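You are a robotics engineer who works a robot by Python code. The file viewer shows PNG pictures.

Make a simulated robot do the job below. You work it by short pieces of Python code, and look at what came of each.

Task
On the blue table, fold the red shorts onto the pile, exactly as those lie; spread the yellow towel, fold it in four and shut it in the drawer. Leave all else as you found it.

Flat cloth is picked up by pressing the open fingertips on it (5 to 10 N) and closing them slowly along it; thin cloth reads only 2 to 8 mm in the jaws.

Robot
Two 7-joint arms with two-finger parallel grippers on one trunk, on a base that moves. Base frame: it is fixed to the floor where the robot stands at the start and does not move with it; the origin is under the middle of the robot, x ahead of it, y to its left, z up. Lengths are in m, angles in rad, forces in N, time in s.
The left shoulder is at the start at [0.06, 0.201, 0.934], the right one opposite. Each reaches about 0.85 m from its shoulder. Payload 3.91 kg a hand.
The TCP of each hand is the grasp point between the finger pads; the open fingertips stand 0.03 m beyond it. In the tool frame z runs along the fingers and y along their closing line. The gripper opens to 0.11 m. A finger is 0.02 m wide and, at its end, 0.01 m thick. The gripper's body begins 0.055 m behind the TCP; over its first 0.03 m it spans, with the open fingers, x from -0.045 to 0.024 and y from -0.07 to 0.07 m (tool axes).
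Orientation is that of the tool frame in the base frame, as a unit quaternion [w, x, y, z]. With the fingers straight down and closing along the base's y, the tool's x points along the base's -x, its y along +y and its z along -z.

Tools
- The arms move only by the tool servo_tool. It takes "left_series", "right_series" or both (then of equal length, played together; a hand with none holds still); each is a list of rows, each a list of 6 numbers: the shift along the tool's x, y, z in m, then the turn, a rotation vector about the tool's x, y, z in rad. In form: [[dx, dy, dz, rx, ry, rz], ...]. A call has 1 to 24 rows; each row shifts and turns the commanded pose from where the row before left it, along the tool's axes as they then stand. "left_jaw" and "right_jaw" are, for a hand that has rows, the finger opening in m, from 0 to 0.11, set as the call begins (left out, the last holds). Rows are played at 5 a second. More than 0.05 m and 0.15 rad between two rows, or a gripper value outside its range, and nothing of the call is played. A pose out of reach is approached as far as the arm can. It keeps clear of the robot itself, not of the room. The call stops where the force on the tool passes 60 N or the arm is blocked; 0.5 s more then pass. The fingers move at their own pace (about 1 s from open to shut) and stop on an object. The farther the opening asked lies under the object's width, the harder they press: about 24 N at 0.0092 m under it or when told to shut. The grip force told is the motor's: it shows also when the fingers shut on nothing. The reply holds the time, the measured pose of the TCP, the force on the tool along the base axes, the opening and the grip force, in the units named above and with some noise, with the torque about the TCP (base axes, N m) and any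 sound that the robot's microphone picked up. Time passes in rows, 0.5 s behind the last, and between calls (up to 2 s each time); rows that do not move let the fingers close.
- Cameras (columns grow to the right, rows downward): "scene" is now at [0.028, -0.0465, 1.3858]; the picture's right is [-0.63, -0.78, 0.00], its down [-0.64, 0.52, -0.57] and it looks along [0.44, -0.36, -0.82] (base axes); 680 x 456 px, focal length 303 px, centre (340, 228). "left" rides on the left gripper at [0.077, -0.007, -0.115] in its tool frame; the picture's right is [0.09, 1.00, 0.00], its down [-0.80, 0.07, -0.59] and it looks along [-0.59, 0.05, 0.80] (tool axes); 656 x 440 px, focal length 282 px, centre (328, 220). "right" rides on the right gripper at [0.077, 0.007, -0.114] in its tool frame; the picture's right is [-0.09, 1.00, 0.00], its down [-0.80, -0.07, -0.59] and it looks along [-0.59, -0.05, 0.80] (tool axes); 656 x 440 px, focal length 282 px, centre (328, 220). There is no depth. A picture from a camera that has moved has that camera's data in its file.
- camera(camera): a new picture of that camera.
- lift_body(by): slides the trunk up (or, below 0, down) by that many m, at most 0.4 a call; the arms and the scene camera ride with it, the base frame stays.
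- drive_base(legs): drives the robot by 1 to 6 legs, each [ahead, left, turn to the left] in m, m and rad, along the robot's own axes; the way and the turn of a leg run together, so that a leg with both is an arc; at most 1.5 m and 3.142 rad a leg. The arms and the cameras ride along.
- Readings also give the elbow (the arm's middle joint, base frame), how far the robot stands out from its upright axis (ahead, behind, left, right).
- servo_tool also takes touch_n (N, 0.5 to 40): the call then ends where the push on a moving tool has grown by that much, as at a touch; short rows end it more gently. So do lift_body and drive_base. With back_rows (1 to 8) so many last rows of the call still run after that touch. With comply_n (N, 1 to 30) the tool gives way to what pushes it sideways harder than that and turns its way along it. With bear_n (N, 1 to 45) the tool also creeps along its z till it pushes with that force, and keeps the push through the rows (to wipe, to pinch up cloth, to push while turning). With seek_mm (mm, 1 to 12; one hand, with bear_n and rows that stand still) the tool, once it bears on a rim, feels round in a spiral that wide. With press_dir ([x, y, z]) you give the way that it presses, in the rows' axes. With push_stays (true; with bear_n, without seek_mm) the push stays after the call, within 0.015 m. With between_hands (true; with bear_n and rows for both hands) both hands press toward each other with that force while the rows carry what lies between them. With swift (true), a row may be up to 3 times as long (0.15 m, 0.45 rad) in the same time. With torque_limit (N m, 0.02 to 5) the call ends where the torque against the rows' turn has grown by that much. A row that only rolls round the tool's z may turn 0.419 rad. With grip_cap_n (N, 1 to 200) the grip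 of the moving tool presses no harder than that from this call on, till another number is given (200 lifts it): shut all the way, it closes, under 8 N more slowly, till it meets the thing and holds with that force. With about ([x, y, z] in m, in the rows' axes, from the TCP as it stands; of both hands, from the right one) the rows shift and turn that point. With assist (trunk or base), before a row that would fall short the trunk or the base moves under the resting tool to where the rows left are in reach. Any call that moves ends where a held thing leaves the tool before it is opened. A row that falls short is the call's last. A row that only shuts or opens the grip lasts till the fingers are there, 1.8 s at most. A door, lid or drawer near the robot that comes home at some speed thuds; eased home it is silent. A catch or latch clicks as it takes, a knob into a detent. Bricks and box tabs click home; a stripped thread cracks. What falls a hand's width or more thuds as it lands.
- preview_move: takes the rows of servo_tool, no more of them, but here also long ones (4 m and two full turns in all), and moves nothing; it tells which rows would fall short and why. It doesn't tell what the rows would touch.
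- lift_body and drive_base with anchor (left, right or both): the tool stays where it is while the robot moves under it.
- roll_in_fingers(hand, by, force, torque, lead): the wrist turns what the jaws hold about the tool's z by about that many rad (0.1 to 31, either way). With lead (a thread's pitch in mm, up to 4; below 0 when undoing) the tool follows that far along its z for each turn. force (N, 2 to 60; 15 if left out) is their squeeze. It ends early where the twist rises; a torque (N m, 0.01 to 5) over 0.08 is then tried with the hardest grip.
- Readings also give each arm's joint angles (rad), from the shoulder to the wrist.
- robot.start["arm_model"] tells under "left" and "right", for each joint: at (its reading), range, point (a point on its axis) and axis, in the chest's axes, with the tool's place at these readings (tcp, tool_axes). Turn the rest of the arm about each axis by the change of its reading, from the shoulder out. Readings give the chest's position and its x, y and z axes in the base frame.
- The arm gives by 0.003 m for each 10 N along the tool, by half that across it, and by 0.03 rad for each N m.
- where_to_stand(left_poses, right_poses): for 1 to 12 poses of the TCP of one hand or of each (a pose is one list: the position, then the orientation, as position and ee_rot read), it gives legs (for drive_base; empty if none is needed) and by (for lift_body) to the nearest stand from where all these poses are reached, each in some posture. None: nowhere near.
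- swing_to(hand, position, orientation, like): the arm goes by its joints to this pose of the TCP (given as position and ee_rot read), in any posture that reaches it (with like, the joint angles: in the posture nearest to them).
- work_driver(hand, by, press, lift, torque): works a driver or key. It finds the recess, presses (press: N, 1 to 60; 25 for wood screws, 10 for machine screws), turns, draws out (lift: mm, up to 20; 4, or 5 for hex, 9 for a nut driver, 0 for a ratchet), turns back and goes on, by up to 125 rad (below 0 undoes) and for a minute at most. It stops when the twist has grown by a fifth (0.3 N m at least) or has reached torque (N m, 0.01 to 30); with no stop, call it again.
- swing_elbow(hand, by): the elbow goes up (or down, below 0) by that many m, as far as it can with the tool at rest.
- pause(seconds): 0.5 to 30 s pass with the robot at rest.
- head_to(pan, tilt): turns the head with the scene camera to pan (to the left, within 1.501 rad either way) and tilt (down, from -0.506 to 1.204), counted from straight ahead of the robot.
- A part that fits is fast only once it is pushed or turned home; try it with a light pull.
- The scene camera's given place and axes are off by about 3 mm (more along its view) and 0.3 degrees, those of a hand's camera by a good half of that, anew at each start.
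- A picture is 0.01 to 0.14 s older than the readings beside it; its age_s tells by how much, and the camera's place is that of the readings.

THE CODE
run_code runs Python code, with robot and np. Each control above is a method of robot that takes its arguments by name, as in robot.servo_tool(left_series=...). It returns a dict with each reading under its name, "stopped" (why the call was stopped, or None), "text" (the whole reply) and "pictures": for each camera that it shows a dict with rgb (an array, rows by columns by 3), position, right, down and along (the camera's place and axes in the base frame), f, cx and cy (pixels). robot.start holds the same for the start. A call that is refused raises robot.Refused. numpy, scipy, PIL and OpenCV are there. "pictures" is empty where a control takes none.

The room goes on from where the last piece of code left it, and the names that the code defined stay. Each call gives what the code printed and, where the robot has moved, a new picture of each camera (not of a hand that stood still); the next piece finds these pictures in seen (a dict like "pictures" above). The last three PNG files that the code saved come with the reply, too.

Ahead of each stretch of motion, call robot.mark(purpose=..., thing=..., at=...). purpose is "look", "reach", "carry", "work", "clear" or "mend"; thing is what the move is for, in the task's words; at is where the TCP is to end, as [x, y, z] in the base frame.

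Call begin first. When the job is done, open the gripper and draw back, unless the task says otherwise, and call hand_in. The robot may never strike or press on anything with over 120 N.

Request:
begin()

```text
The code runs in /workdir/runs/start0.
t: 0.0
left_position: [0.4826, -0.0359, 0.9347]
left_ee_rot: [0.001, 0.0, 1.0, 0.0]
left_wrist_force: [0.0, 0.0, 0.0]
left_wrist_torque: [0.0, 0.0, 0.0]
left_gripper_width: 0.11
left_grip_force: 0.0
left_joint angles: [-0.604, 0.75, 0.007, 1.264, -0.298, 1.34, 0.709]
left_elbow: [0.25, 0.163, 1.211]
right_position: [0.3079, -0.3757, 0.8695]
right_ee_rot: [-0.001, -0.002, 1.0, -0.001]
right_wrist_force: [0.0, 0.0, 0.0]
right_wrist_torque: [0.0, 0.0, 0.0]
right_gripper_width: 0.11
right_grip_force: 0.0
right_joint angles: [0.442, -0.012, 0.009, 2.07, -0.389, 0.967, -0.232]
right_elbow: [0.056, -0.316, 1.252]
trunk travel left (down, up): [-0.378, 0.212]
robot x, y, heading: [-0.0025, 0.0002, 0.001]
stands out: [0.54, 0.29, 0.3, 0.45]
chest position: [0.0014, -0.0009, 0.9341]
chest axes: [[1.0, 0.0, -0.0015], [0.0, 1.0, 0.001], [0.0015, -0.001, 1.0]]
head pan, tilt: [-0.681, 0.965]
at 0 s; pictures: scene, right, left
```

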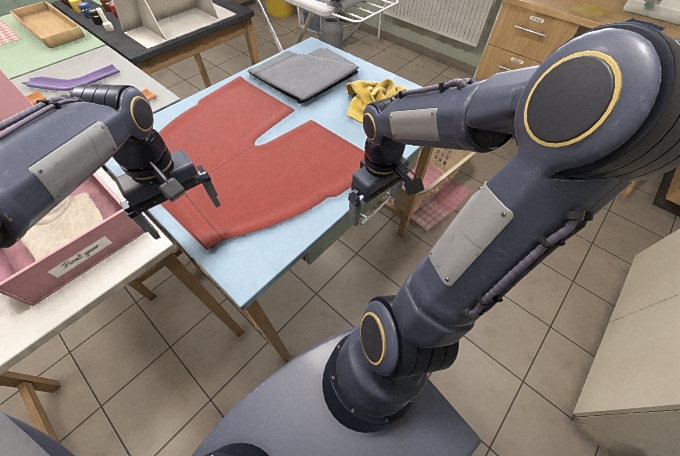

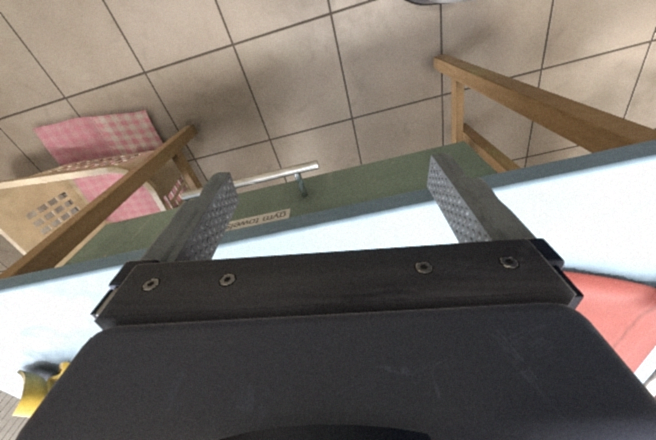

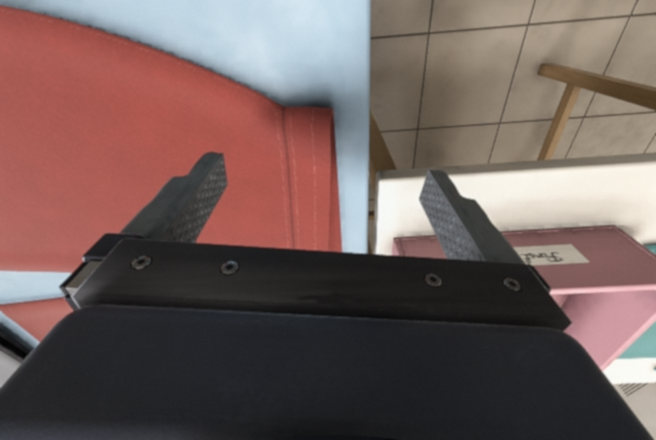

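```python
import json
from PIL import Image
s=robot.start
print(s.keys())
for k,p in s['pictures'].items():
    print(k,{a:(np.round(b,4).tolist() if a!='rgb' else b.shape) for a,b in p.items()})
print(s['arm_model'])
print(s['text'])
im=Image.fromarray(s['pictures']['scene']['rgb'])
im.crop((130,20,480,330)).resize((1400,1240),Image.LANCZOS).save('a.png')
```

```text
dict_keys(['stopped', 'text', 't', 'left_position', 'left_ee_rot', 'left_wrist_force', 'left_wrist_torque', 'left_gripper_width', 'left_grip_force', 'left_joint angles', 'left_elbow', 'right_position', 'right_ee_rot', 'right_wrist_force', 'right_wrist_torque', 'right_gripper_width', 'right_grip_force', 'right_joint angles', 'right_elbow', 'trunk travel left (down, up)', 'robot x, y, heading', 'stands out', 'chest position', 'chest axes', 'head pan, tilt', 'pictures', 'arm_model'])
scene {'position': [0.028, -0.0465, 1.3858], 'right': [-0.6287, -0.7777, 0.0002], 'down': [-0.64, 0.5172, -0.5683], 'along': [0.4418, -0.3574, -0.8228], 'f': 302.7, 'cx': 340.0, 'cy': 228.0, 'age_s': 0.05, 'rgb': (456, 680, 3)}
right {'position': [0.2305, -0.369, 0.9851], 'right': [0.0855, 0.9963, -0.0019], 'down': [0.8018, -0.0677, 0.5938], 'along': [0.5915, -0.0523, -0.8047], 'f': 282.4, 'cx': 328.0, 'cy': 220.0, 'age_s': 0.037, 'rgb': (440, 656, 3)}
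left {'position': [0.406, -0.0422, 1.0483], 'right': [-0.0871, 0.9962, -0.0007], 'down': [0.8, 0.0703, 0.596], 'along': [0.5937, 0.0514, -0.8031], 'f': 282.4, 'cx': 328.0, 'cy': 220.0, 'age_s': 0.049, 'rgb': (440, 656, 3)}
{'left': {'at': [-0.60423, 0.75119, 0.00646, 1.26397, -0.2988, 1.33971, 0.70878], 'range': [[-2.25147, 2.25147], [-1.46608, 2.05949], [-2.56563, 2.56563], [0.03491, 2.6529], [-2.86234, 2.86234], [-2.00713, 2.00713], [-3.00197, 3.00197]], 'point': [[0.0588, 0.147, -0.151], [0.0586, 0.2023, 0.0001], [0.1154, 0.1909, 0.0833], [0.248, 0.1641, 0.2774], [0.3219, 0.1008, 0.255], [0.4788, -0.0338, 0.2074], [0.4792, -0.0339, 0.1374]], 'axis': [[-0.0014, 0.3438, 0.9391], [0.5686, 0.7727, -0.2821], [-0.5604, 0.1129, -0.8205], [0.5725, 0.7687, -0.2853], [-0.7398, 0.6343, 0.2244], [0.6512, 0.7589, 0.0016], [-0.0046, 0.0019, 1.0]], 'slides': [False, False, False, False, False, False, False], 'tcp': [0.4798, -0.0341, 0.0024], 'tool_axes': [[-1.0, 0.0004, -0.0046], [0.0004, 1.0, -0.0019], [0.0046, -0.0019, -1.0]]}, 'right': {'at': [0.44192, -0.01222, 0.00838, 2.06979, -0.38956, 0.96761, -0.23265], 'range': [[-2.25147, 2.25147], [-1.46608, 2.05949], [-2.56563, 2.56563], [0.03491, 2.6529], [-2.86234, 2.86234], [-2.00713, 2.00713], [-3.00197, 3.00197]], 'point': [[0.0588, -0.1455, -0.1507], [0.0586, -0.2005, 0.0005], [0.0573, -0.2347, 0.096], [0.0544, -0.3144, 0.3187], [0.1345, -0.3333, 0.2623], [0.3049, -0.3734, 0.1423], [0.305, -0.3736, 0.0723]], 'axis': [[0.0014, 0.342, -0.9397], [0.4272, 0.8494, 0.3098], [-0.0125, -0.337, 0.9414], [0.4196, 0.8528, 0.3109], [0.803, -0.189, -0.5653], [0.2274, 0.9738, -0.0026], [0.0018, -0.0031, -1.0]], 'slides': [False, False, False, False, False, False, False], 'tcp': [0.3052, -0.374, -0.0627], 'tool_axes': [[-1.0, -0.0032, -0.0018],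 [-0.0032, 1.0, -0.0031], [0.0018, -0.0031, -1.0]]}}
t: 0.0
left_position: [0.4826, -0.0359, 0.9347]
left_ee_rot: [0.001, 0.0, 1.0, 0.0]
left_wrist_force: [0.0, 0.0, 0.0]
left_wrist_torque: [0.0, 0.0, 0.0]
left_gripper_width: 0.11
left_grip_force: 0.0
left_joint angles: [-0.604, 0.75, 0.007, 1.264, -0.298, 1.34, 0.709]
left_elbow: [0.25, 0.163, 1.211]
right_position: [0.3079, -0.3757, 0.8695]
right_ee_rot: [-0.001, -0.002, 1.0, -0.001]
right_wrist_force: [0.0, 0.0, 0.0]
right_wrist_torque: [0.0, 0.0, 0.0]
right_gripper_width: 0.11
right_grip_force: 0.0
right_joint angles: [0.442, -0.012, 0.009, 2.07, -0.389, 0.967, -0.232]
right_elbow: [0.056, -0.316, 1.252]
trunk travel left (down, up): [-0.378, 0.212]
robot x, y, heading: [-0.0025, 0.0002, 0.001]
stands out: [0.54, 0.29, 0.3, 0.45]
chest position: [0.0014, -0.0009, 0.9341]
chest axes: [[1.0, 0.0, -0.0015], [0.0, 1.0, 0.001], [0.0015, -0.001, 1.0]]
head pan, tilt: [-0.681, 0.965]
at 0 s; pictures: a.png
```

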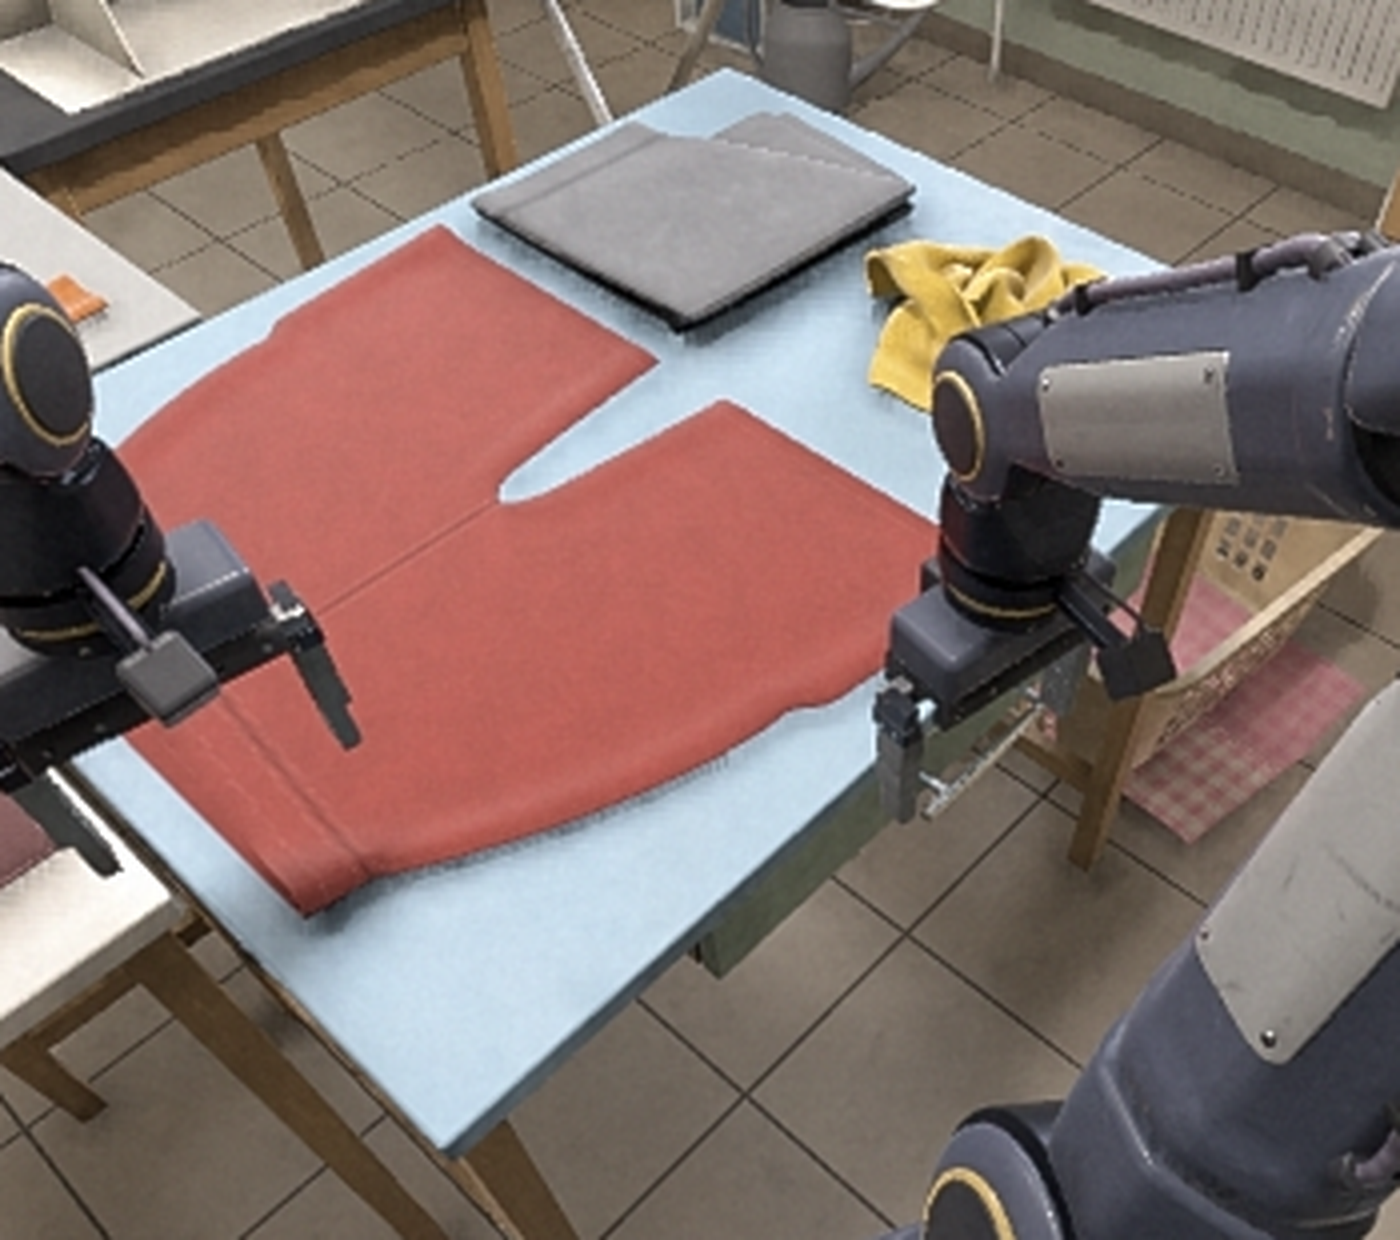

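```python
import cv2
from PIL import ImageDraw
from scipy.spatial.transform import Rotation as Rot
def ray(p,u,v):
    d=np.array(p['along'])+np.array(p['right'])*(u-p['cx'])/p['f']+np.array(p['down'])*(v-p['cy'])/p['f']
    return np.array(p['position']),d/np.linalg.norm(d)
def onz(p,u,v,z):
    o,d=ray(p,u,v); return o+d*(z-o[2])/d[2]
def proj(p,X):
    X=np.array(X,float)-np.array(p['position'])
    a=X@np.array(p['along']); return np.stack([p['cx']+p['f']*(X@np.array(p['right']))/a,p['cy']+p['f']*(X@np.array(p['down']))/a],-1)
def tri(*obs):
    A=np.zeros((3,3));b=np.zeros(3)
    for p,u,v in obs:
        o,d=ray(p,u,v);M=np.eye(3)-np.outer(d,d);A+=M;b+=M@o
    X=np.linalg.solve(A,b)
    return X,[np.round(proj(p,X)-[u,v],1) for p,u,v in obs]
def ortho(p,z,xr=(0.2,1.2),yr=(-1.2,0.2),res=0.001,name=None,grid=0.1):
    # top view: up = +x, left = +y
    xs=np.arange(xr[1],xr[0],-res);ys=np.arange(yr[1],yr[0],-res)
    X,Y=np.meshgrid(xs,ys,indexing='ij')
    P=np.stack([X,Y,np.full_like(X,z)],-1)
    uv=proj(p,P).astype(np.float32)
    a=(P-np.array(p['position']))@np.array(p['along'])
    uv[a<0.01]=-100
    im=cv2.remap(np.ascontiguousarray(p['rgb']),uv[...,0]-0.5,uv[...,1]-0.5,cv2.INTER_CUBIC)
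    I=Image.fromarray(im)
    if grid:
        D=ImageDraw.Draw(I,'RGBA')
        for x in np.arange(np.ceil(xr[0]/grid)*grid,xr[1],grid):
            r=(xr[1]-x)/res;D.line([(0,r),(I.width,r)],fill=(0,0,0,70));D.text((2,r),'%.2f'%x,fill=(0,255,0,255))
        for y in np.arange(np.ceil(yr[0]/grid)*grid,yr[1],grid):
            c=(yr[1]-y)/res;D.line([(c,0),(c,I.height)],fill=(0,0,0,70));D.text((c+2,2),'%.2f'%y,fill=(0,255,0,255))
    if name:I.save(name)
    return I
def zoom(p,box,k=4,name='z.png'):
    I=Image.fromarray(p['rgb']).crop(box);I=I.resize((I.width*k,I.height*k),Image.LANCZOS);I.save(name);return I
P0=s['pictures']
print(tri((P0['scene'],207,248.7),(P0['left'],332,108)))
print(tri((P0['scene'],223,239),(P0['left'],284,106)))
print(tri((P0['scene'],130+928/4,20+812/4),(P0['right'],318,165)))
for uv in [(130+447/4,20+1150/4),(130+728/4,20+68/4)]:
    print([np.round(onz(P0['scene'],*uv,z),3) for z in (0.72,0.75,0.78)])
ortho(P0['scene'],0.75,name='a.png')
zoom(P0['scene'],(235,35,375,115),10,'b.png')
```

```text
(array([ 0.46427611, -0.03400123,  0.82820092]), [array([ 0.1, -0.1]), array([0.3, 0. ])])
(array([ 0.46663952, -0.07102518,  0.82624371]), [array([-0.3,  0.2]), array([-0.9,  0.1])])
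(array([ 0.35623378, -0.39007209,  0.72352331]), [array([0.6, 0.8]), array([0.4, 2.6])])
[array([ 0.355, -0.025,  0.72 ]), array([ 0.34 , -0.026,  0.75 ]), array([ 0.326, -0.027,  0.78 ])]
[array([ 1.324, -0.924,  0.72 ]), array([ 1.266, -0.884,  0.75 ]), array([ 1.207, -0.845,  0.78 ])]
at 0 s; pictures: a.png, b.png
```

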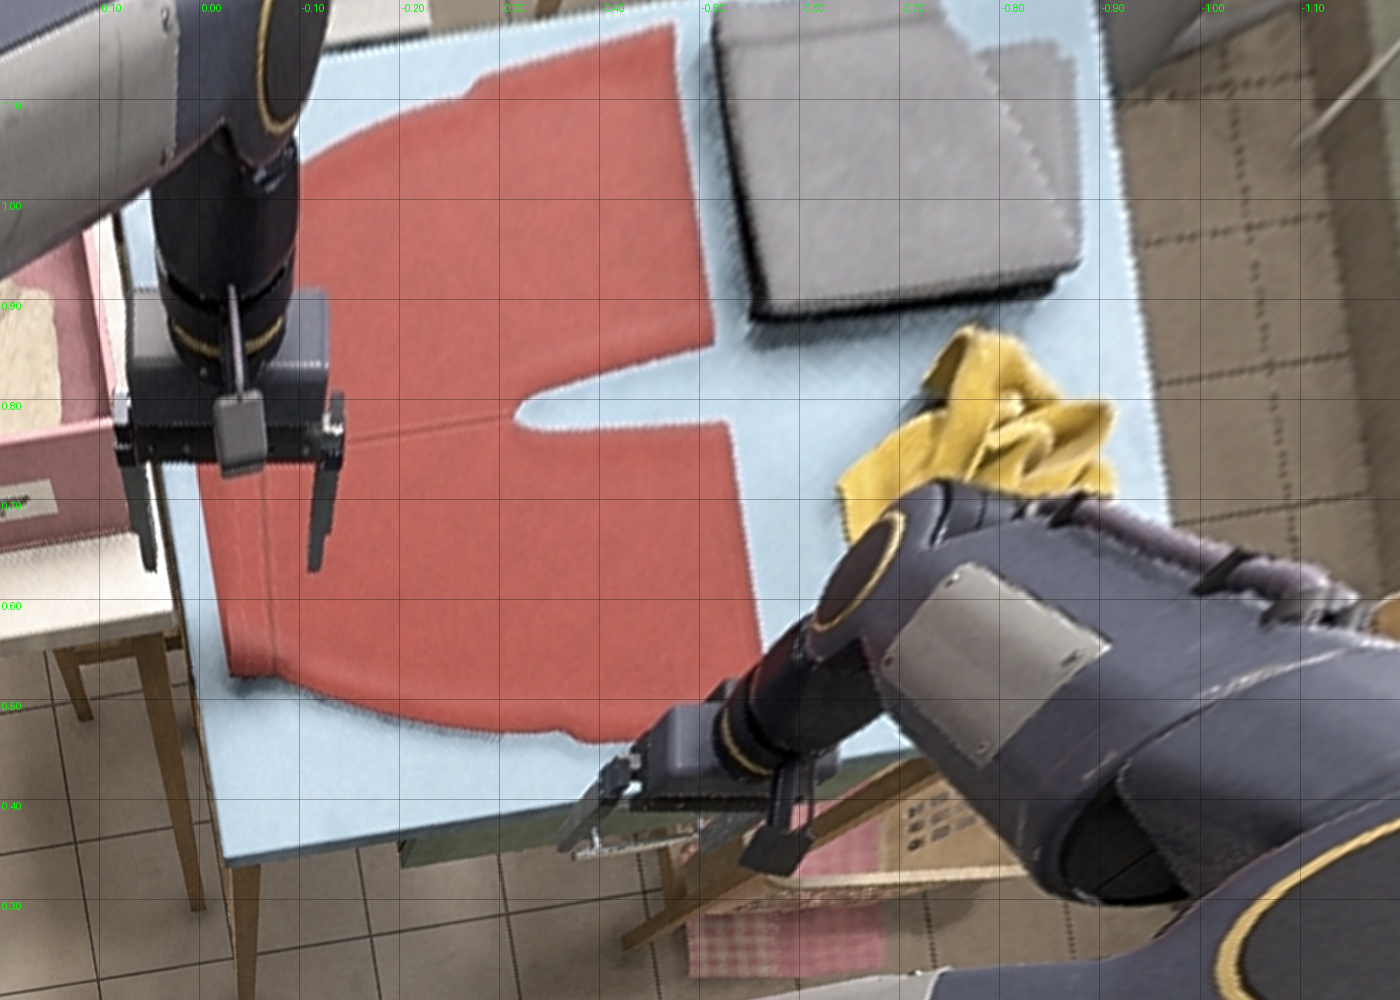

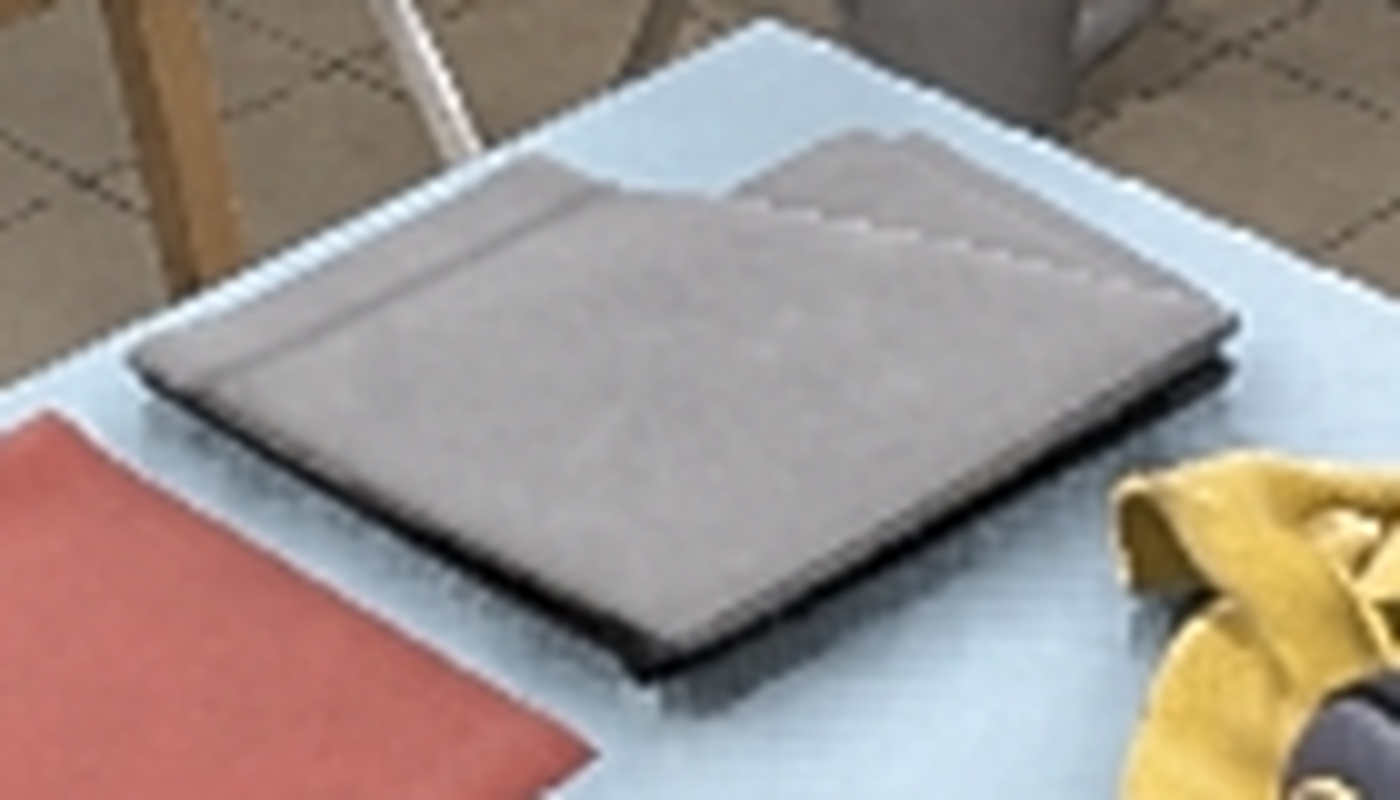

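```python
ortho(P0['scene'],0.82,xr=(0.2,1.2),yr=(-1.0,0.2),name='a.png')
ortho(P0['right'],0.82,xr=(0.1,0.9),yr=(-1.0,0.2),name='b.png')
ortho(P0['left'],0.82,xr=(0.2,1.2),yr=(-1.0,0.2),name='c.png')
```

```text
at 0 s; pictures: a.png, b.png, c.png
```

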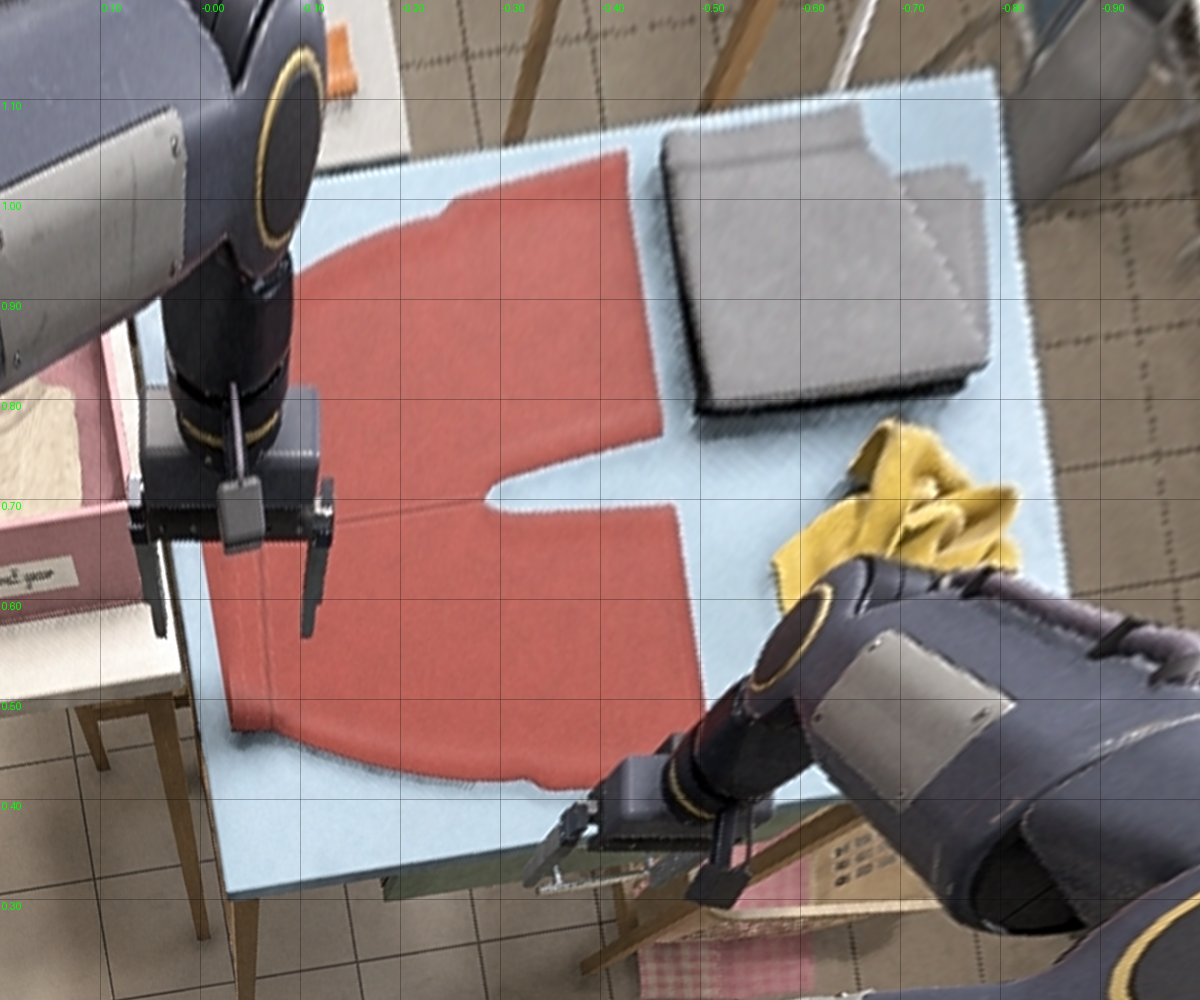

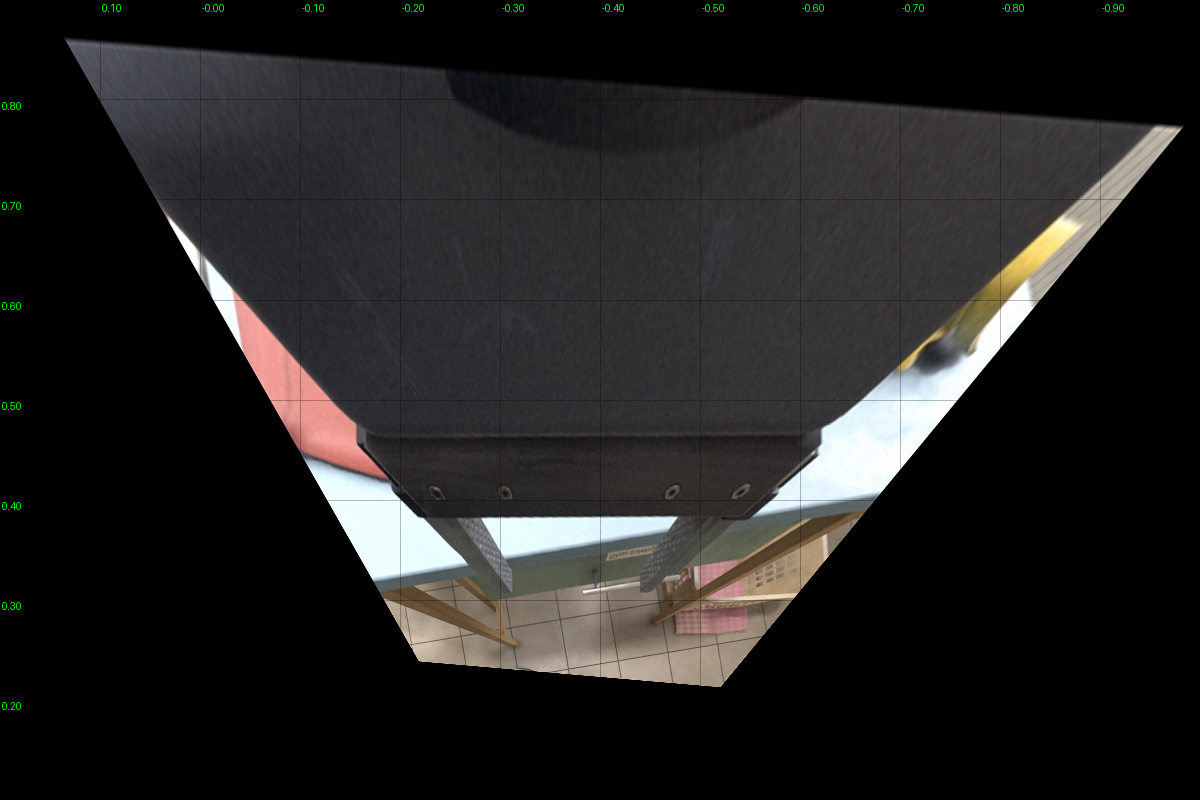

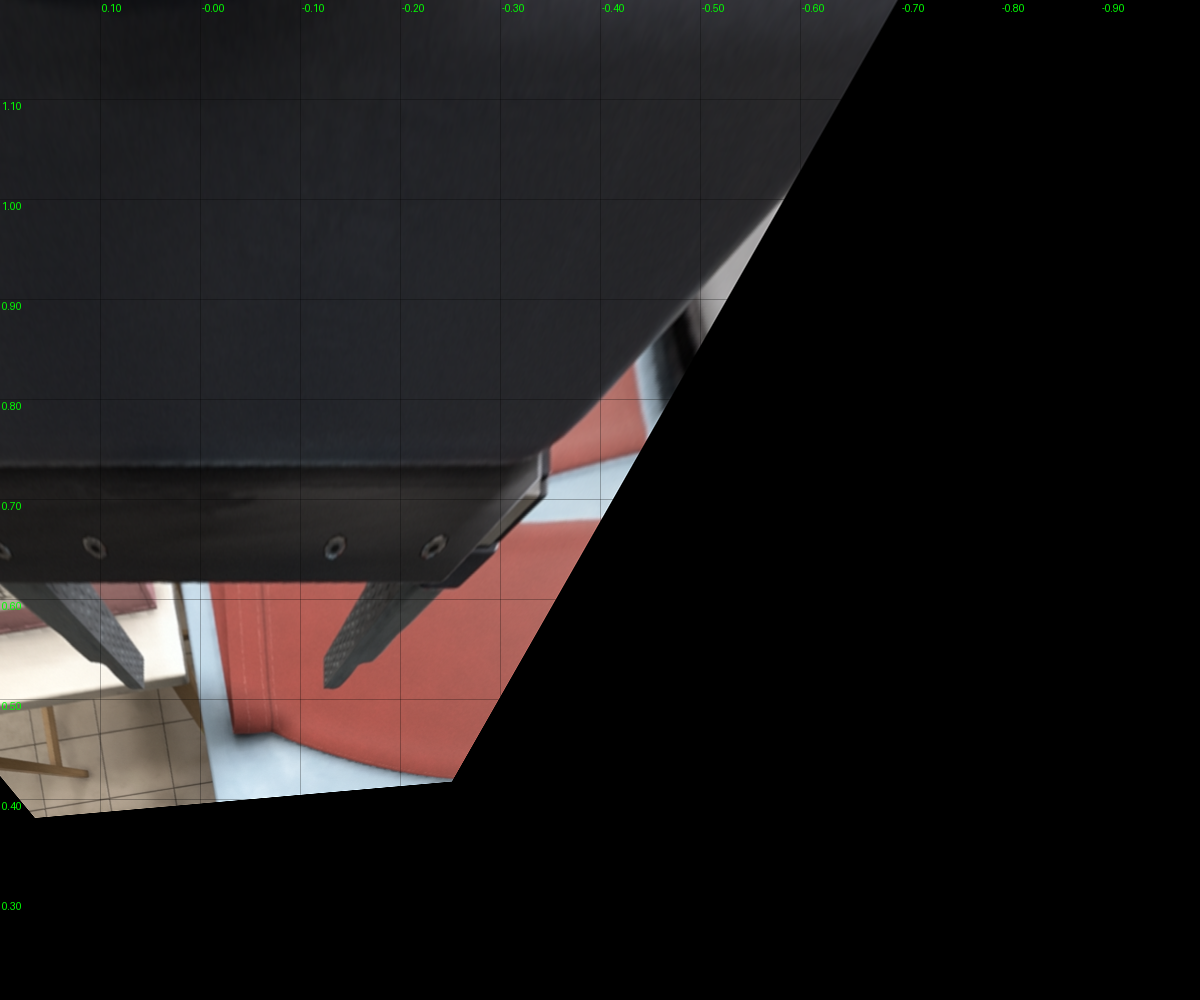

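```python
ortho(P0['scene'],0.0,xr=(-1.0,1.5),yr=(-2.2,0.6),res=0.0025,name='a.png',grid=0.2)
zoom(P0['left'],(0,250,120,380),8,'b.png')
zoom(P0['right'],(100,0,500,280),3,'c.png')
# table front edge: planes from scene and right cameras
def plane(p,a,b):
    o,d1=ray(p,*a);_,d2=ray(p,*b);n=np.cross(d1,d2);n/=np.linalg.norm(n);return n,n@o
for z in (0.80,0.81,0.82):
    print(z,[np.round(onz(P0['scene'],*uv,z)[:2],3) for uv in [(241.75,307.5),(130+870/4,20+762/4)]],[np.round(onz(P0['right'],*uv,z)[:2],3) for uv in [(656,154),(430,200),(0,290)]])
```

```text
0.8 [array([ 0.316, -0.028]), array([ 0.372, -0.348])] [array([ 0.329, -0.15 ]), array([ 0.354, -0.301]), array([ 0.426, -0.715])]
0.81 [array([ 0.311, -0.028]), array([ 0.366, -0.343])] [array([ 0.324, -0.161]), array([ 0.347, -0.304]), array([ 0.415, -0.697])]
0.82 [array([ 0.306, -0.029]), array([ 0.36 , -0.338])] [array([ 0.318, -0.173]), array([ 0.341, -0.308]), array([ 0.405, -0.678])]
at 0 s; pictures: a.png, b.png, c.png
```

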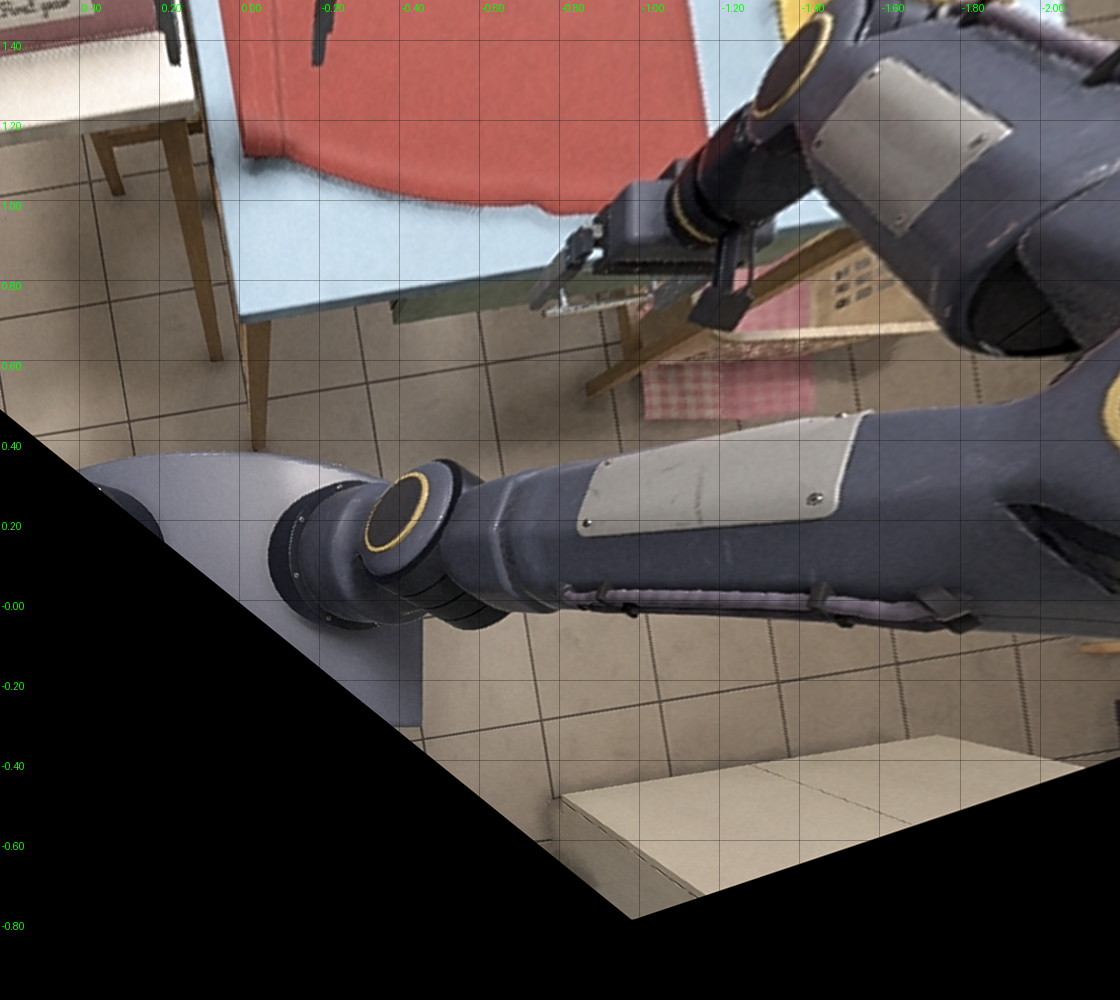

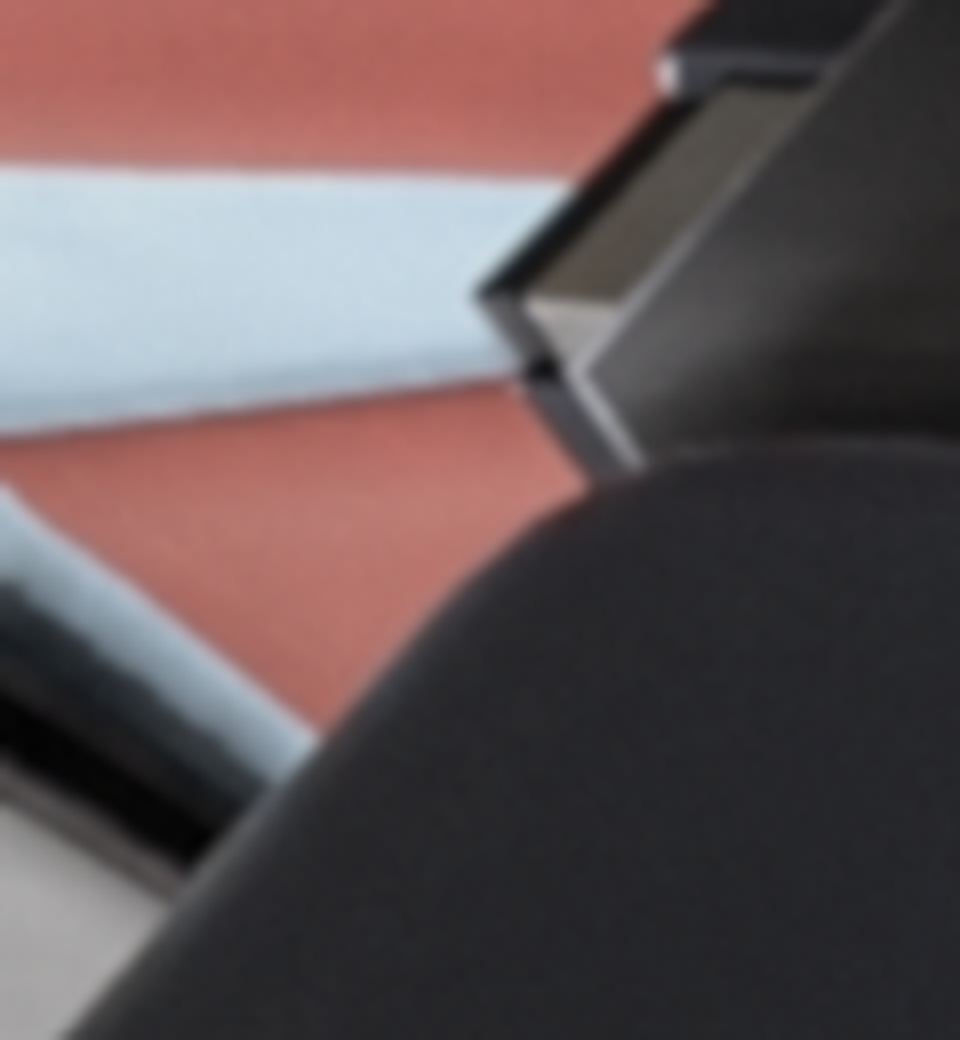

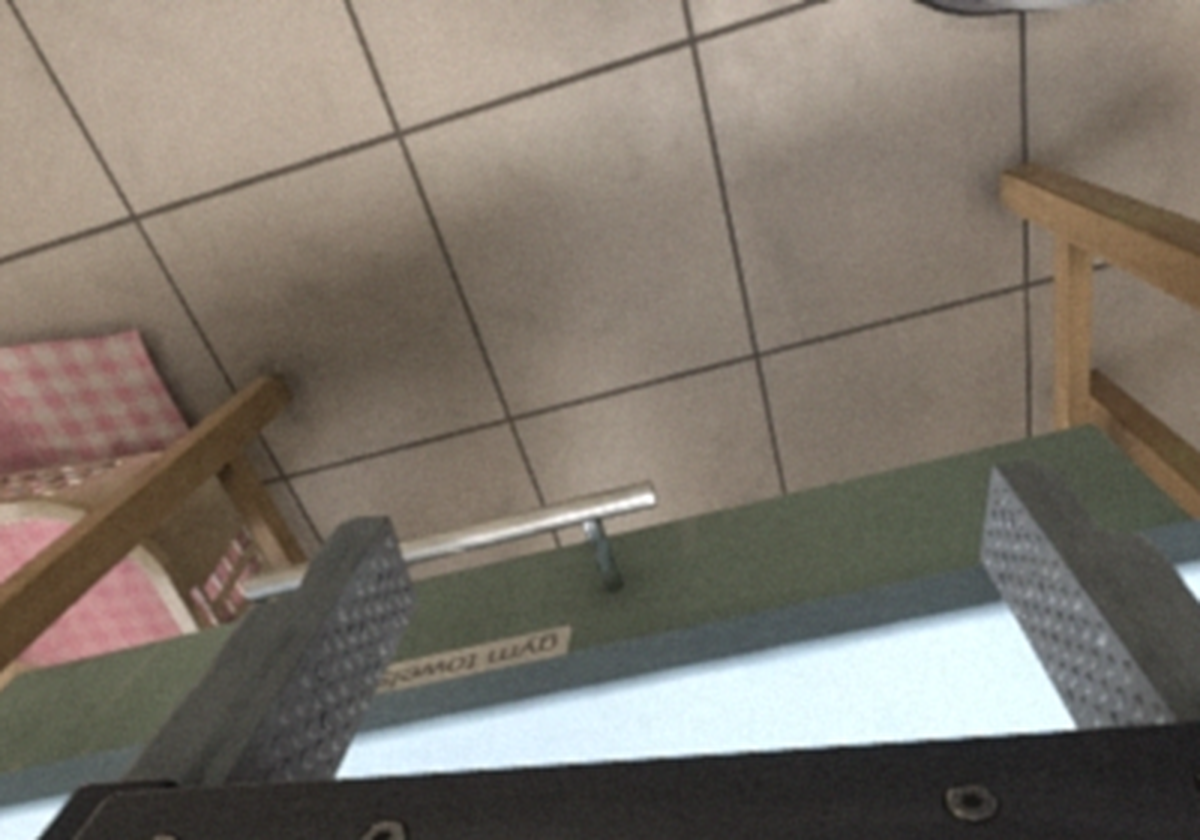

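```python
def brief(r):
    for k in ['stopped','t','left_position','left_ee_rot','left_wrist_force','left_gripper_width','left_grip_force','right_position','right_ee_rot','right_wrist_force','right_gripper_width','right_grip_force','robot x, y, heading','stands out','trunk travel left (down, up)']:
        if k in r: print(k,r[k],end=' | ')
    print()
robot.mark(purpose="reach",thing="red shorts",at=[0.53,-0.33,1.12])
r=robot.lift_body(by=0.18); brief(r)
r=robot.drive_base(legs=[[0.015,-0.375,0.155]]); print(r['text'])
r=robot.head_to(pan=-0.2,tilt=0.9); print(r['text'])
```

```text
stopped None | t 2.8 | left_position [0.483, -0.0361, 1.1135] | left_ee_rot [0.0, 0.0, 1.0, 0.001] | left_wrist_force [0.0, 0.1, -0.1] | left_gripper_width 0.11 | left_grip_force 0.1 | right_position [0.3079, -0.3764, 1.0485] | right_ee_rot [-0.001, -0.002, 1.0, 0.0] | right_wrist_force [0.0, 0.0, 0.2] | right_gripper_width 0.11 | right_grip_force 0.1 | robot x, y, heading [-0.0025, 0.0002, 0.001] | stands out [0.54, 0.29, 0.3, 0.45] | trunk travel left (down, up) [-0.558, 0.032] | 
t: 5.5
left_position: [0.526, -0.3359, 1.1144]
left_ee_rot: [0.0, -0.074, 0.997, 0.001]
left_wrist_force: [0.1, -0.2, 0.0]
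left_wrist_torque: [0.02, 0.01, -0.01]
left_gripper_width: 0.11
left_grip_force: 0.1
left_joint angles: [-0.604, 0.752, 0.007, 1.264, -0.298, 1.34, 0.71]
left_elbow: [0.266, -0.174, 1.391]
right_position: [0.4039, -0.6978, 1.049]
right_ee_rot: [-0.001, -0.077, 0.997, 0.0]
right_wrist_force: [0.1, 0.0, -0.1]
right_wrist_torque: [-0.01, 0.01, 0.0]
right_gripper_width: 0.11
right_grip_force: 0.0
right_joint angles: [0.471, -0.012, 0.035, 2.07, -0.387, 0.967, -0.234]
right_elbow: [0.146, -0.675, 1.4321]
trunk travel left (down, up): [-0.558, 0.032]
robot x, y, heading: [0.0473, -0.3732, 0.15]
stands out: [0.54, 0.29, 0.3, 0.45]
chest position: [0.0453, -0.3729, 1.1141]
chest axes: [[0.9888, 0.1494, -0.0016], [-0.1494, 0.9888, 0.0013], [0.0017, -0.001, 1.0]]
head pan, tilt: [-0.681, 0.965]
t: 6.8
left_position: [0.5259, -0.3352, 1.1145]
left_ee_rot: [0.0, -0.075, 0.997, 0.001]
left_wrist_force: [-0.1, 0.1, -0.1]
left_wrist_torque: [-0.01, -0.01, 0.0]
left_gripper_width: 0.11
left_grip_force: 0.0
left_joint angles: [-0.604, 0.752, 0.007, 1.264, -0.298, 1.34, 0.709]
left_elbow: [0.266, -0.173, 1.391]
right_position: [0.4038, -0.6972, 1.0493]
right_ee_rot: [-0.001, -0.077, 0.997, 0.0]
right_wrist_force: [-0.1, 0.1, -0.1]
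right_wrist_torque: [-0.01, -0.01, 0.0]
right_gripper_width: 0.11
right_grip_force: 0.0
right_joint angles: [0.469, -0.012, 0.035, 2.07, -0.389, 0.967, -0.234]
right_elbow: [0.146, -0.675, 1.4321]
trunk travel left (down, up): [-0.558, 0.032]
robot x, y, heading: [0.0472, -0.373, 0.15]
stands out: [0.54, 0.29, 0.3, 0.45]
chest position: [0.0452, -0.3724, 1.1141]
chest axes: [[0.9888, 0.1494, -0.0015], [-0.1494, 0.9888, 0.001], [0.0017, -0.0007, 1.0]]
head pan, tilt: [-0.202, 0.902]
at 7 s; pictures: scene, right, left
```

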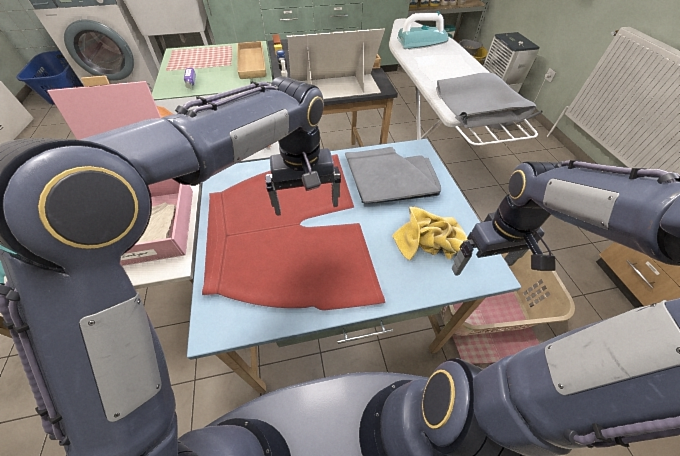

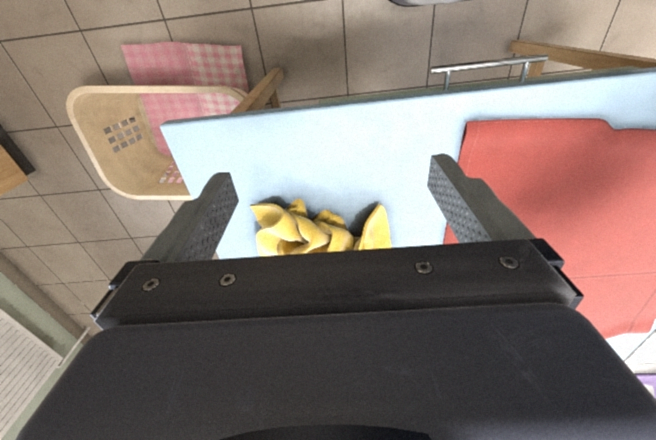

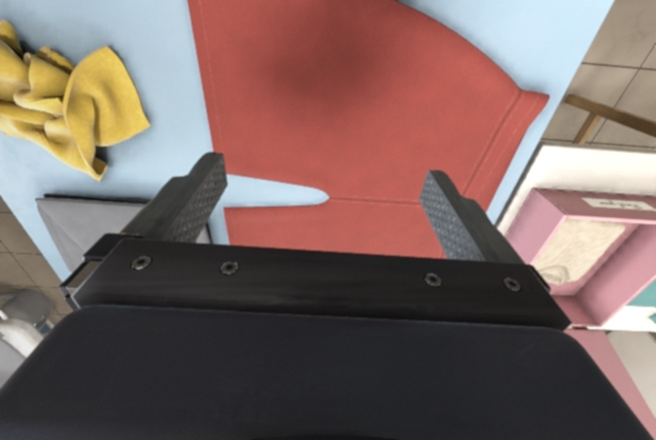

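```python
P1=dict(seen)
zoom(P1['scene'],(180,130,530,370),4,'a.png')
zoom(P1['scene'],(335,135,455,215),12,'b.png')
zoom(P1['left'],(0,0,260,300),4,'c.png')
```

```text
at 7 s; pictures: a.png, b.png, c.png
```

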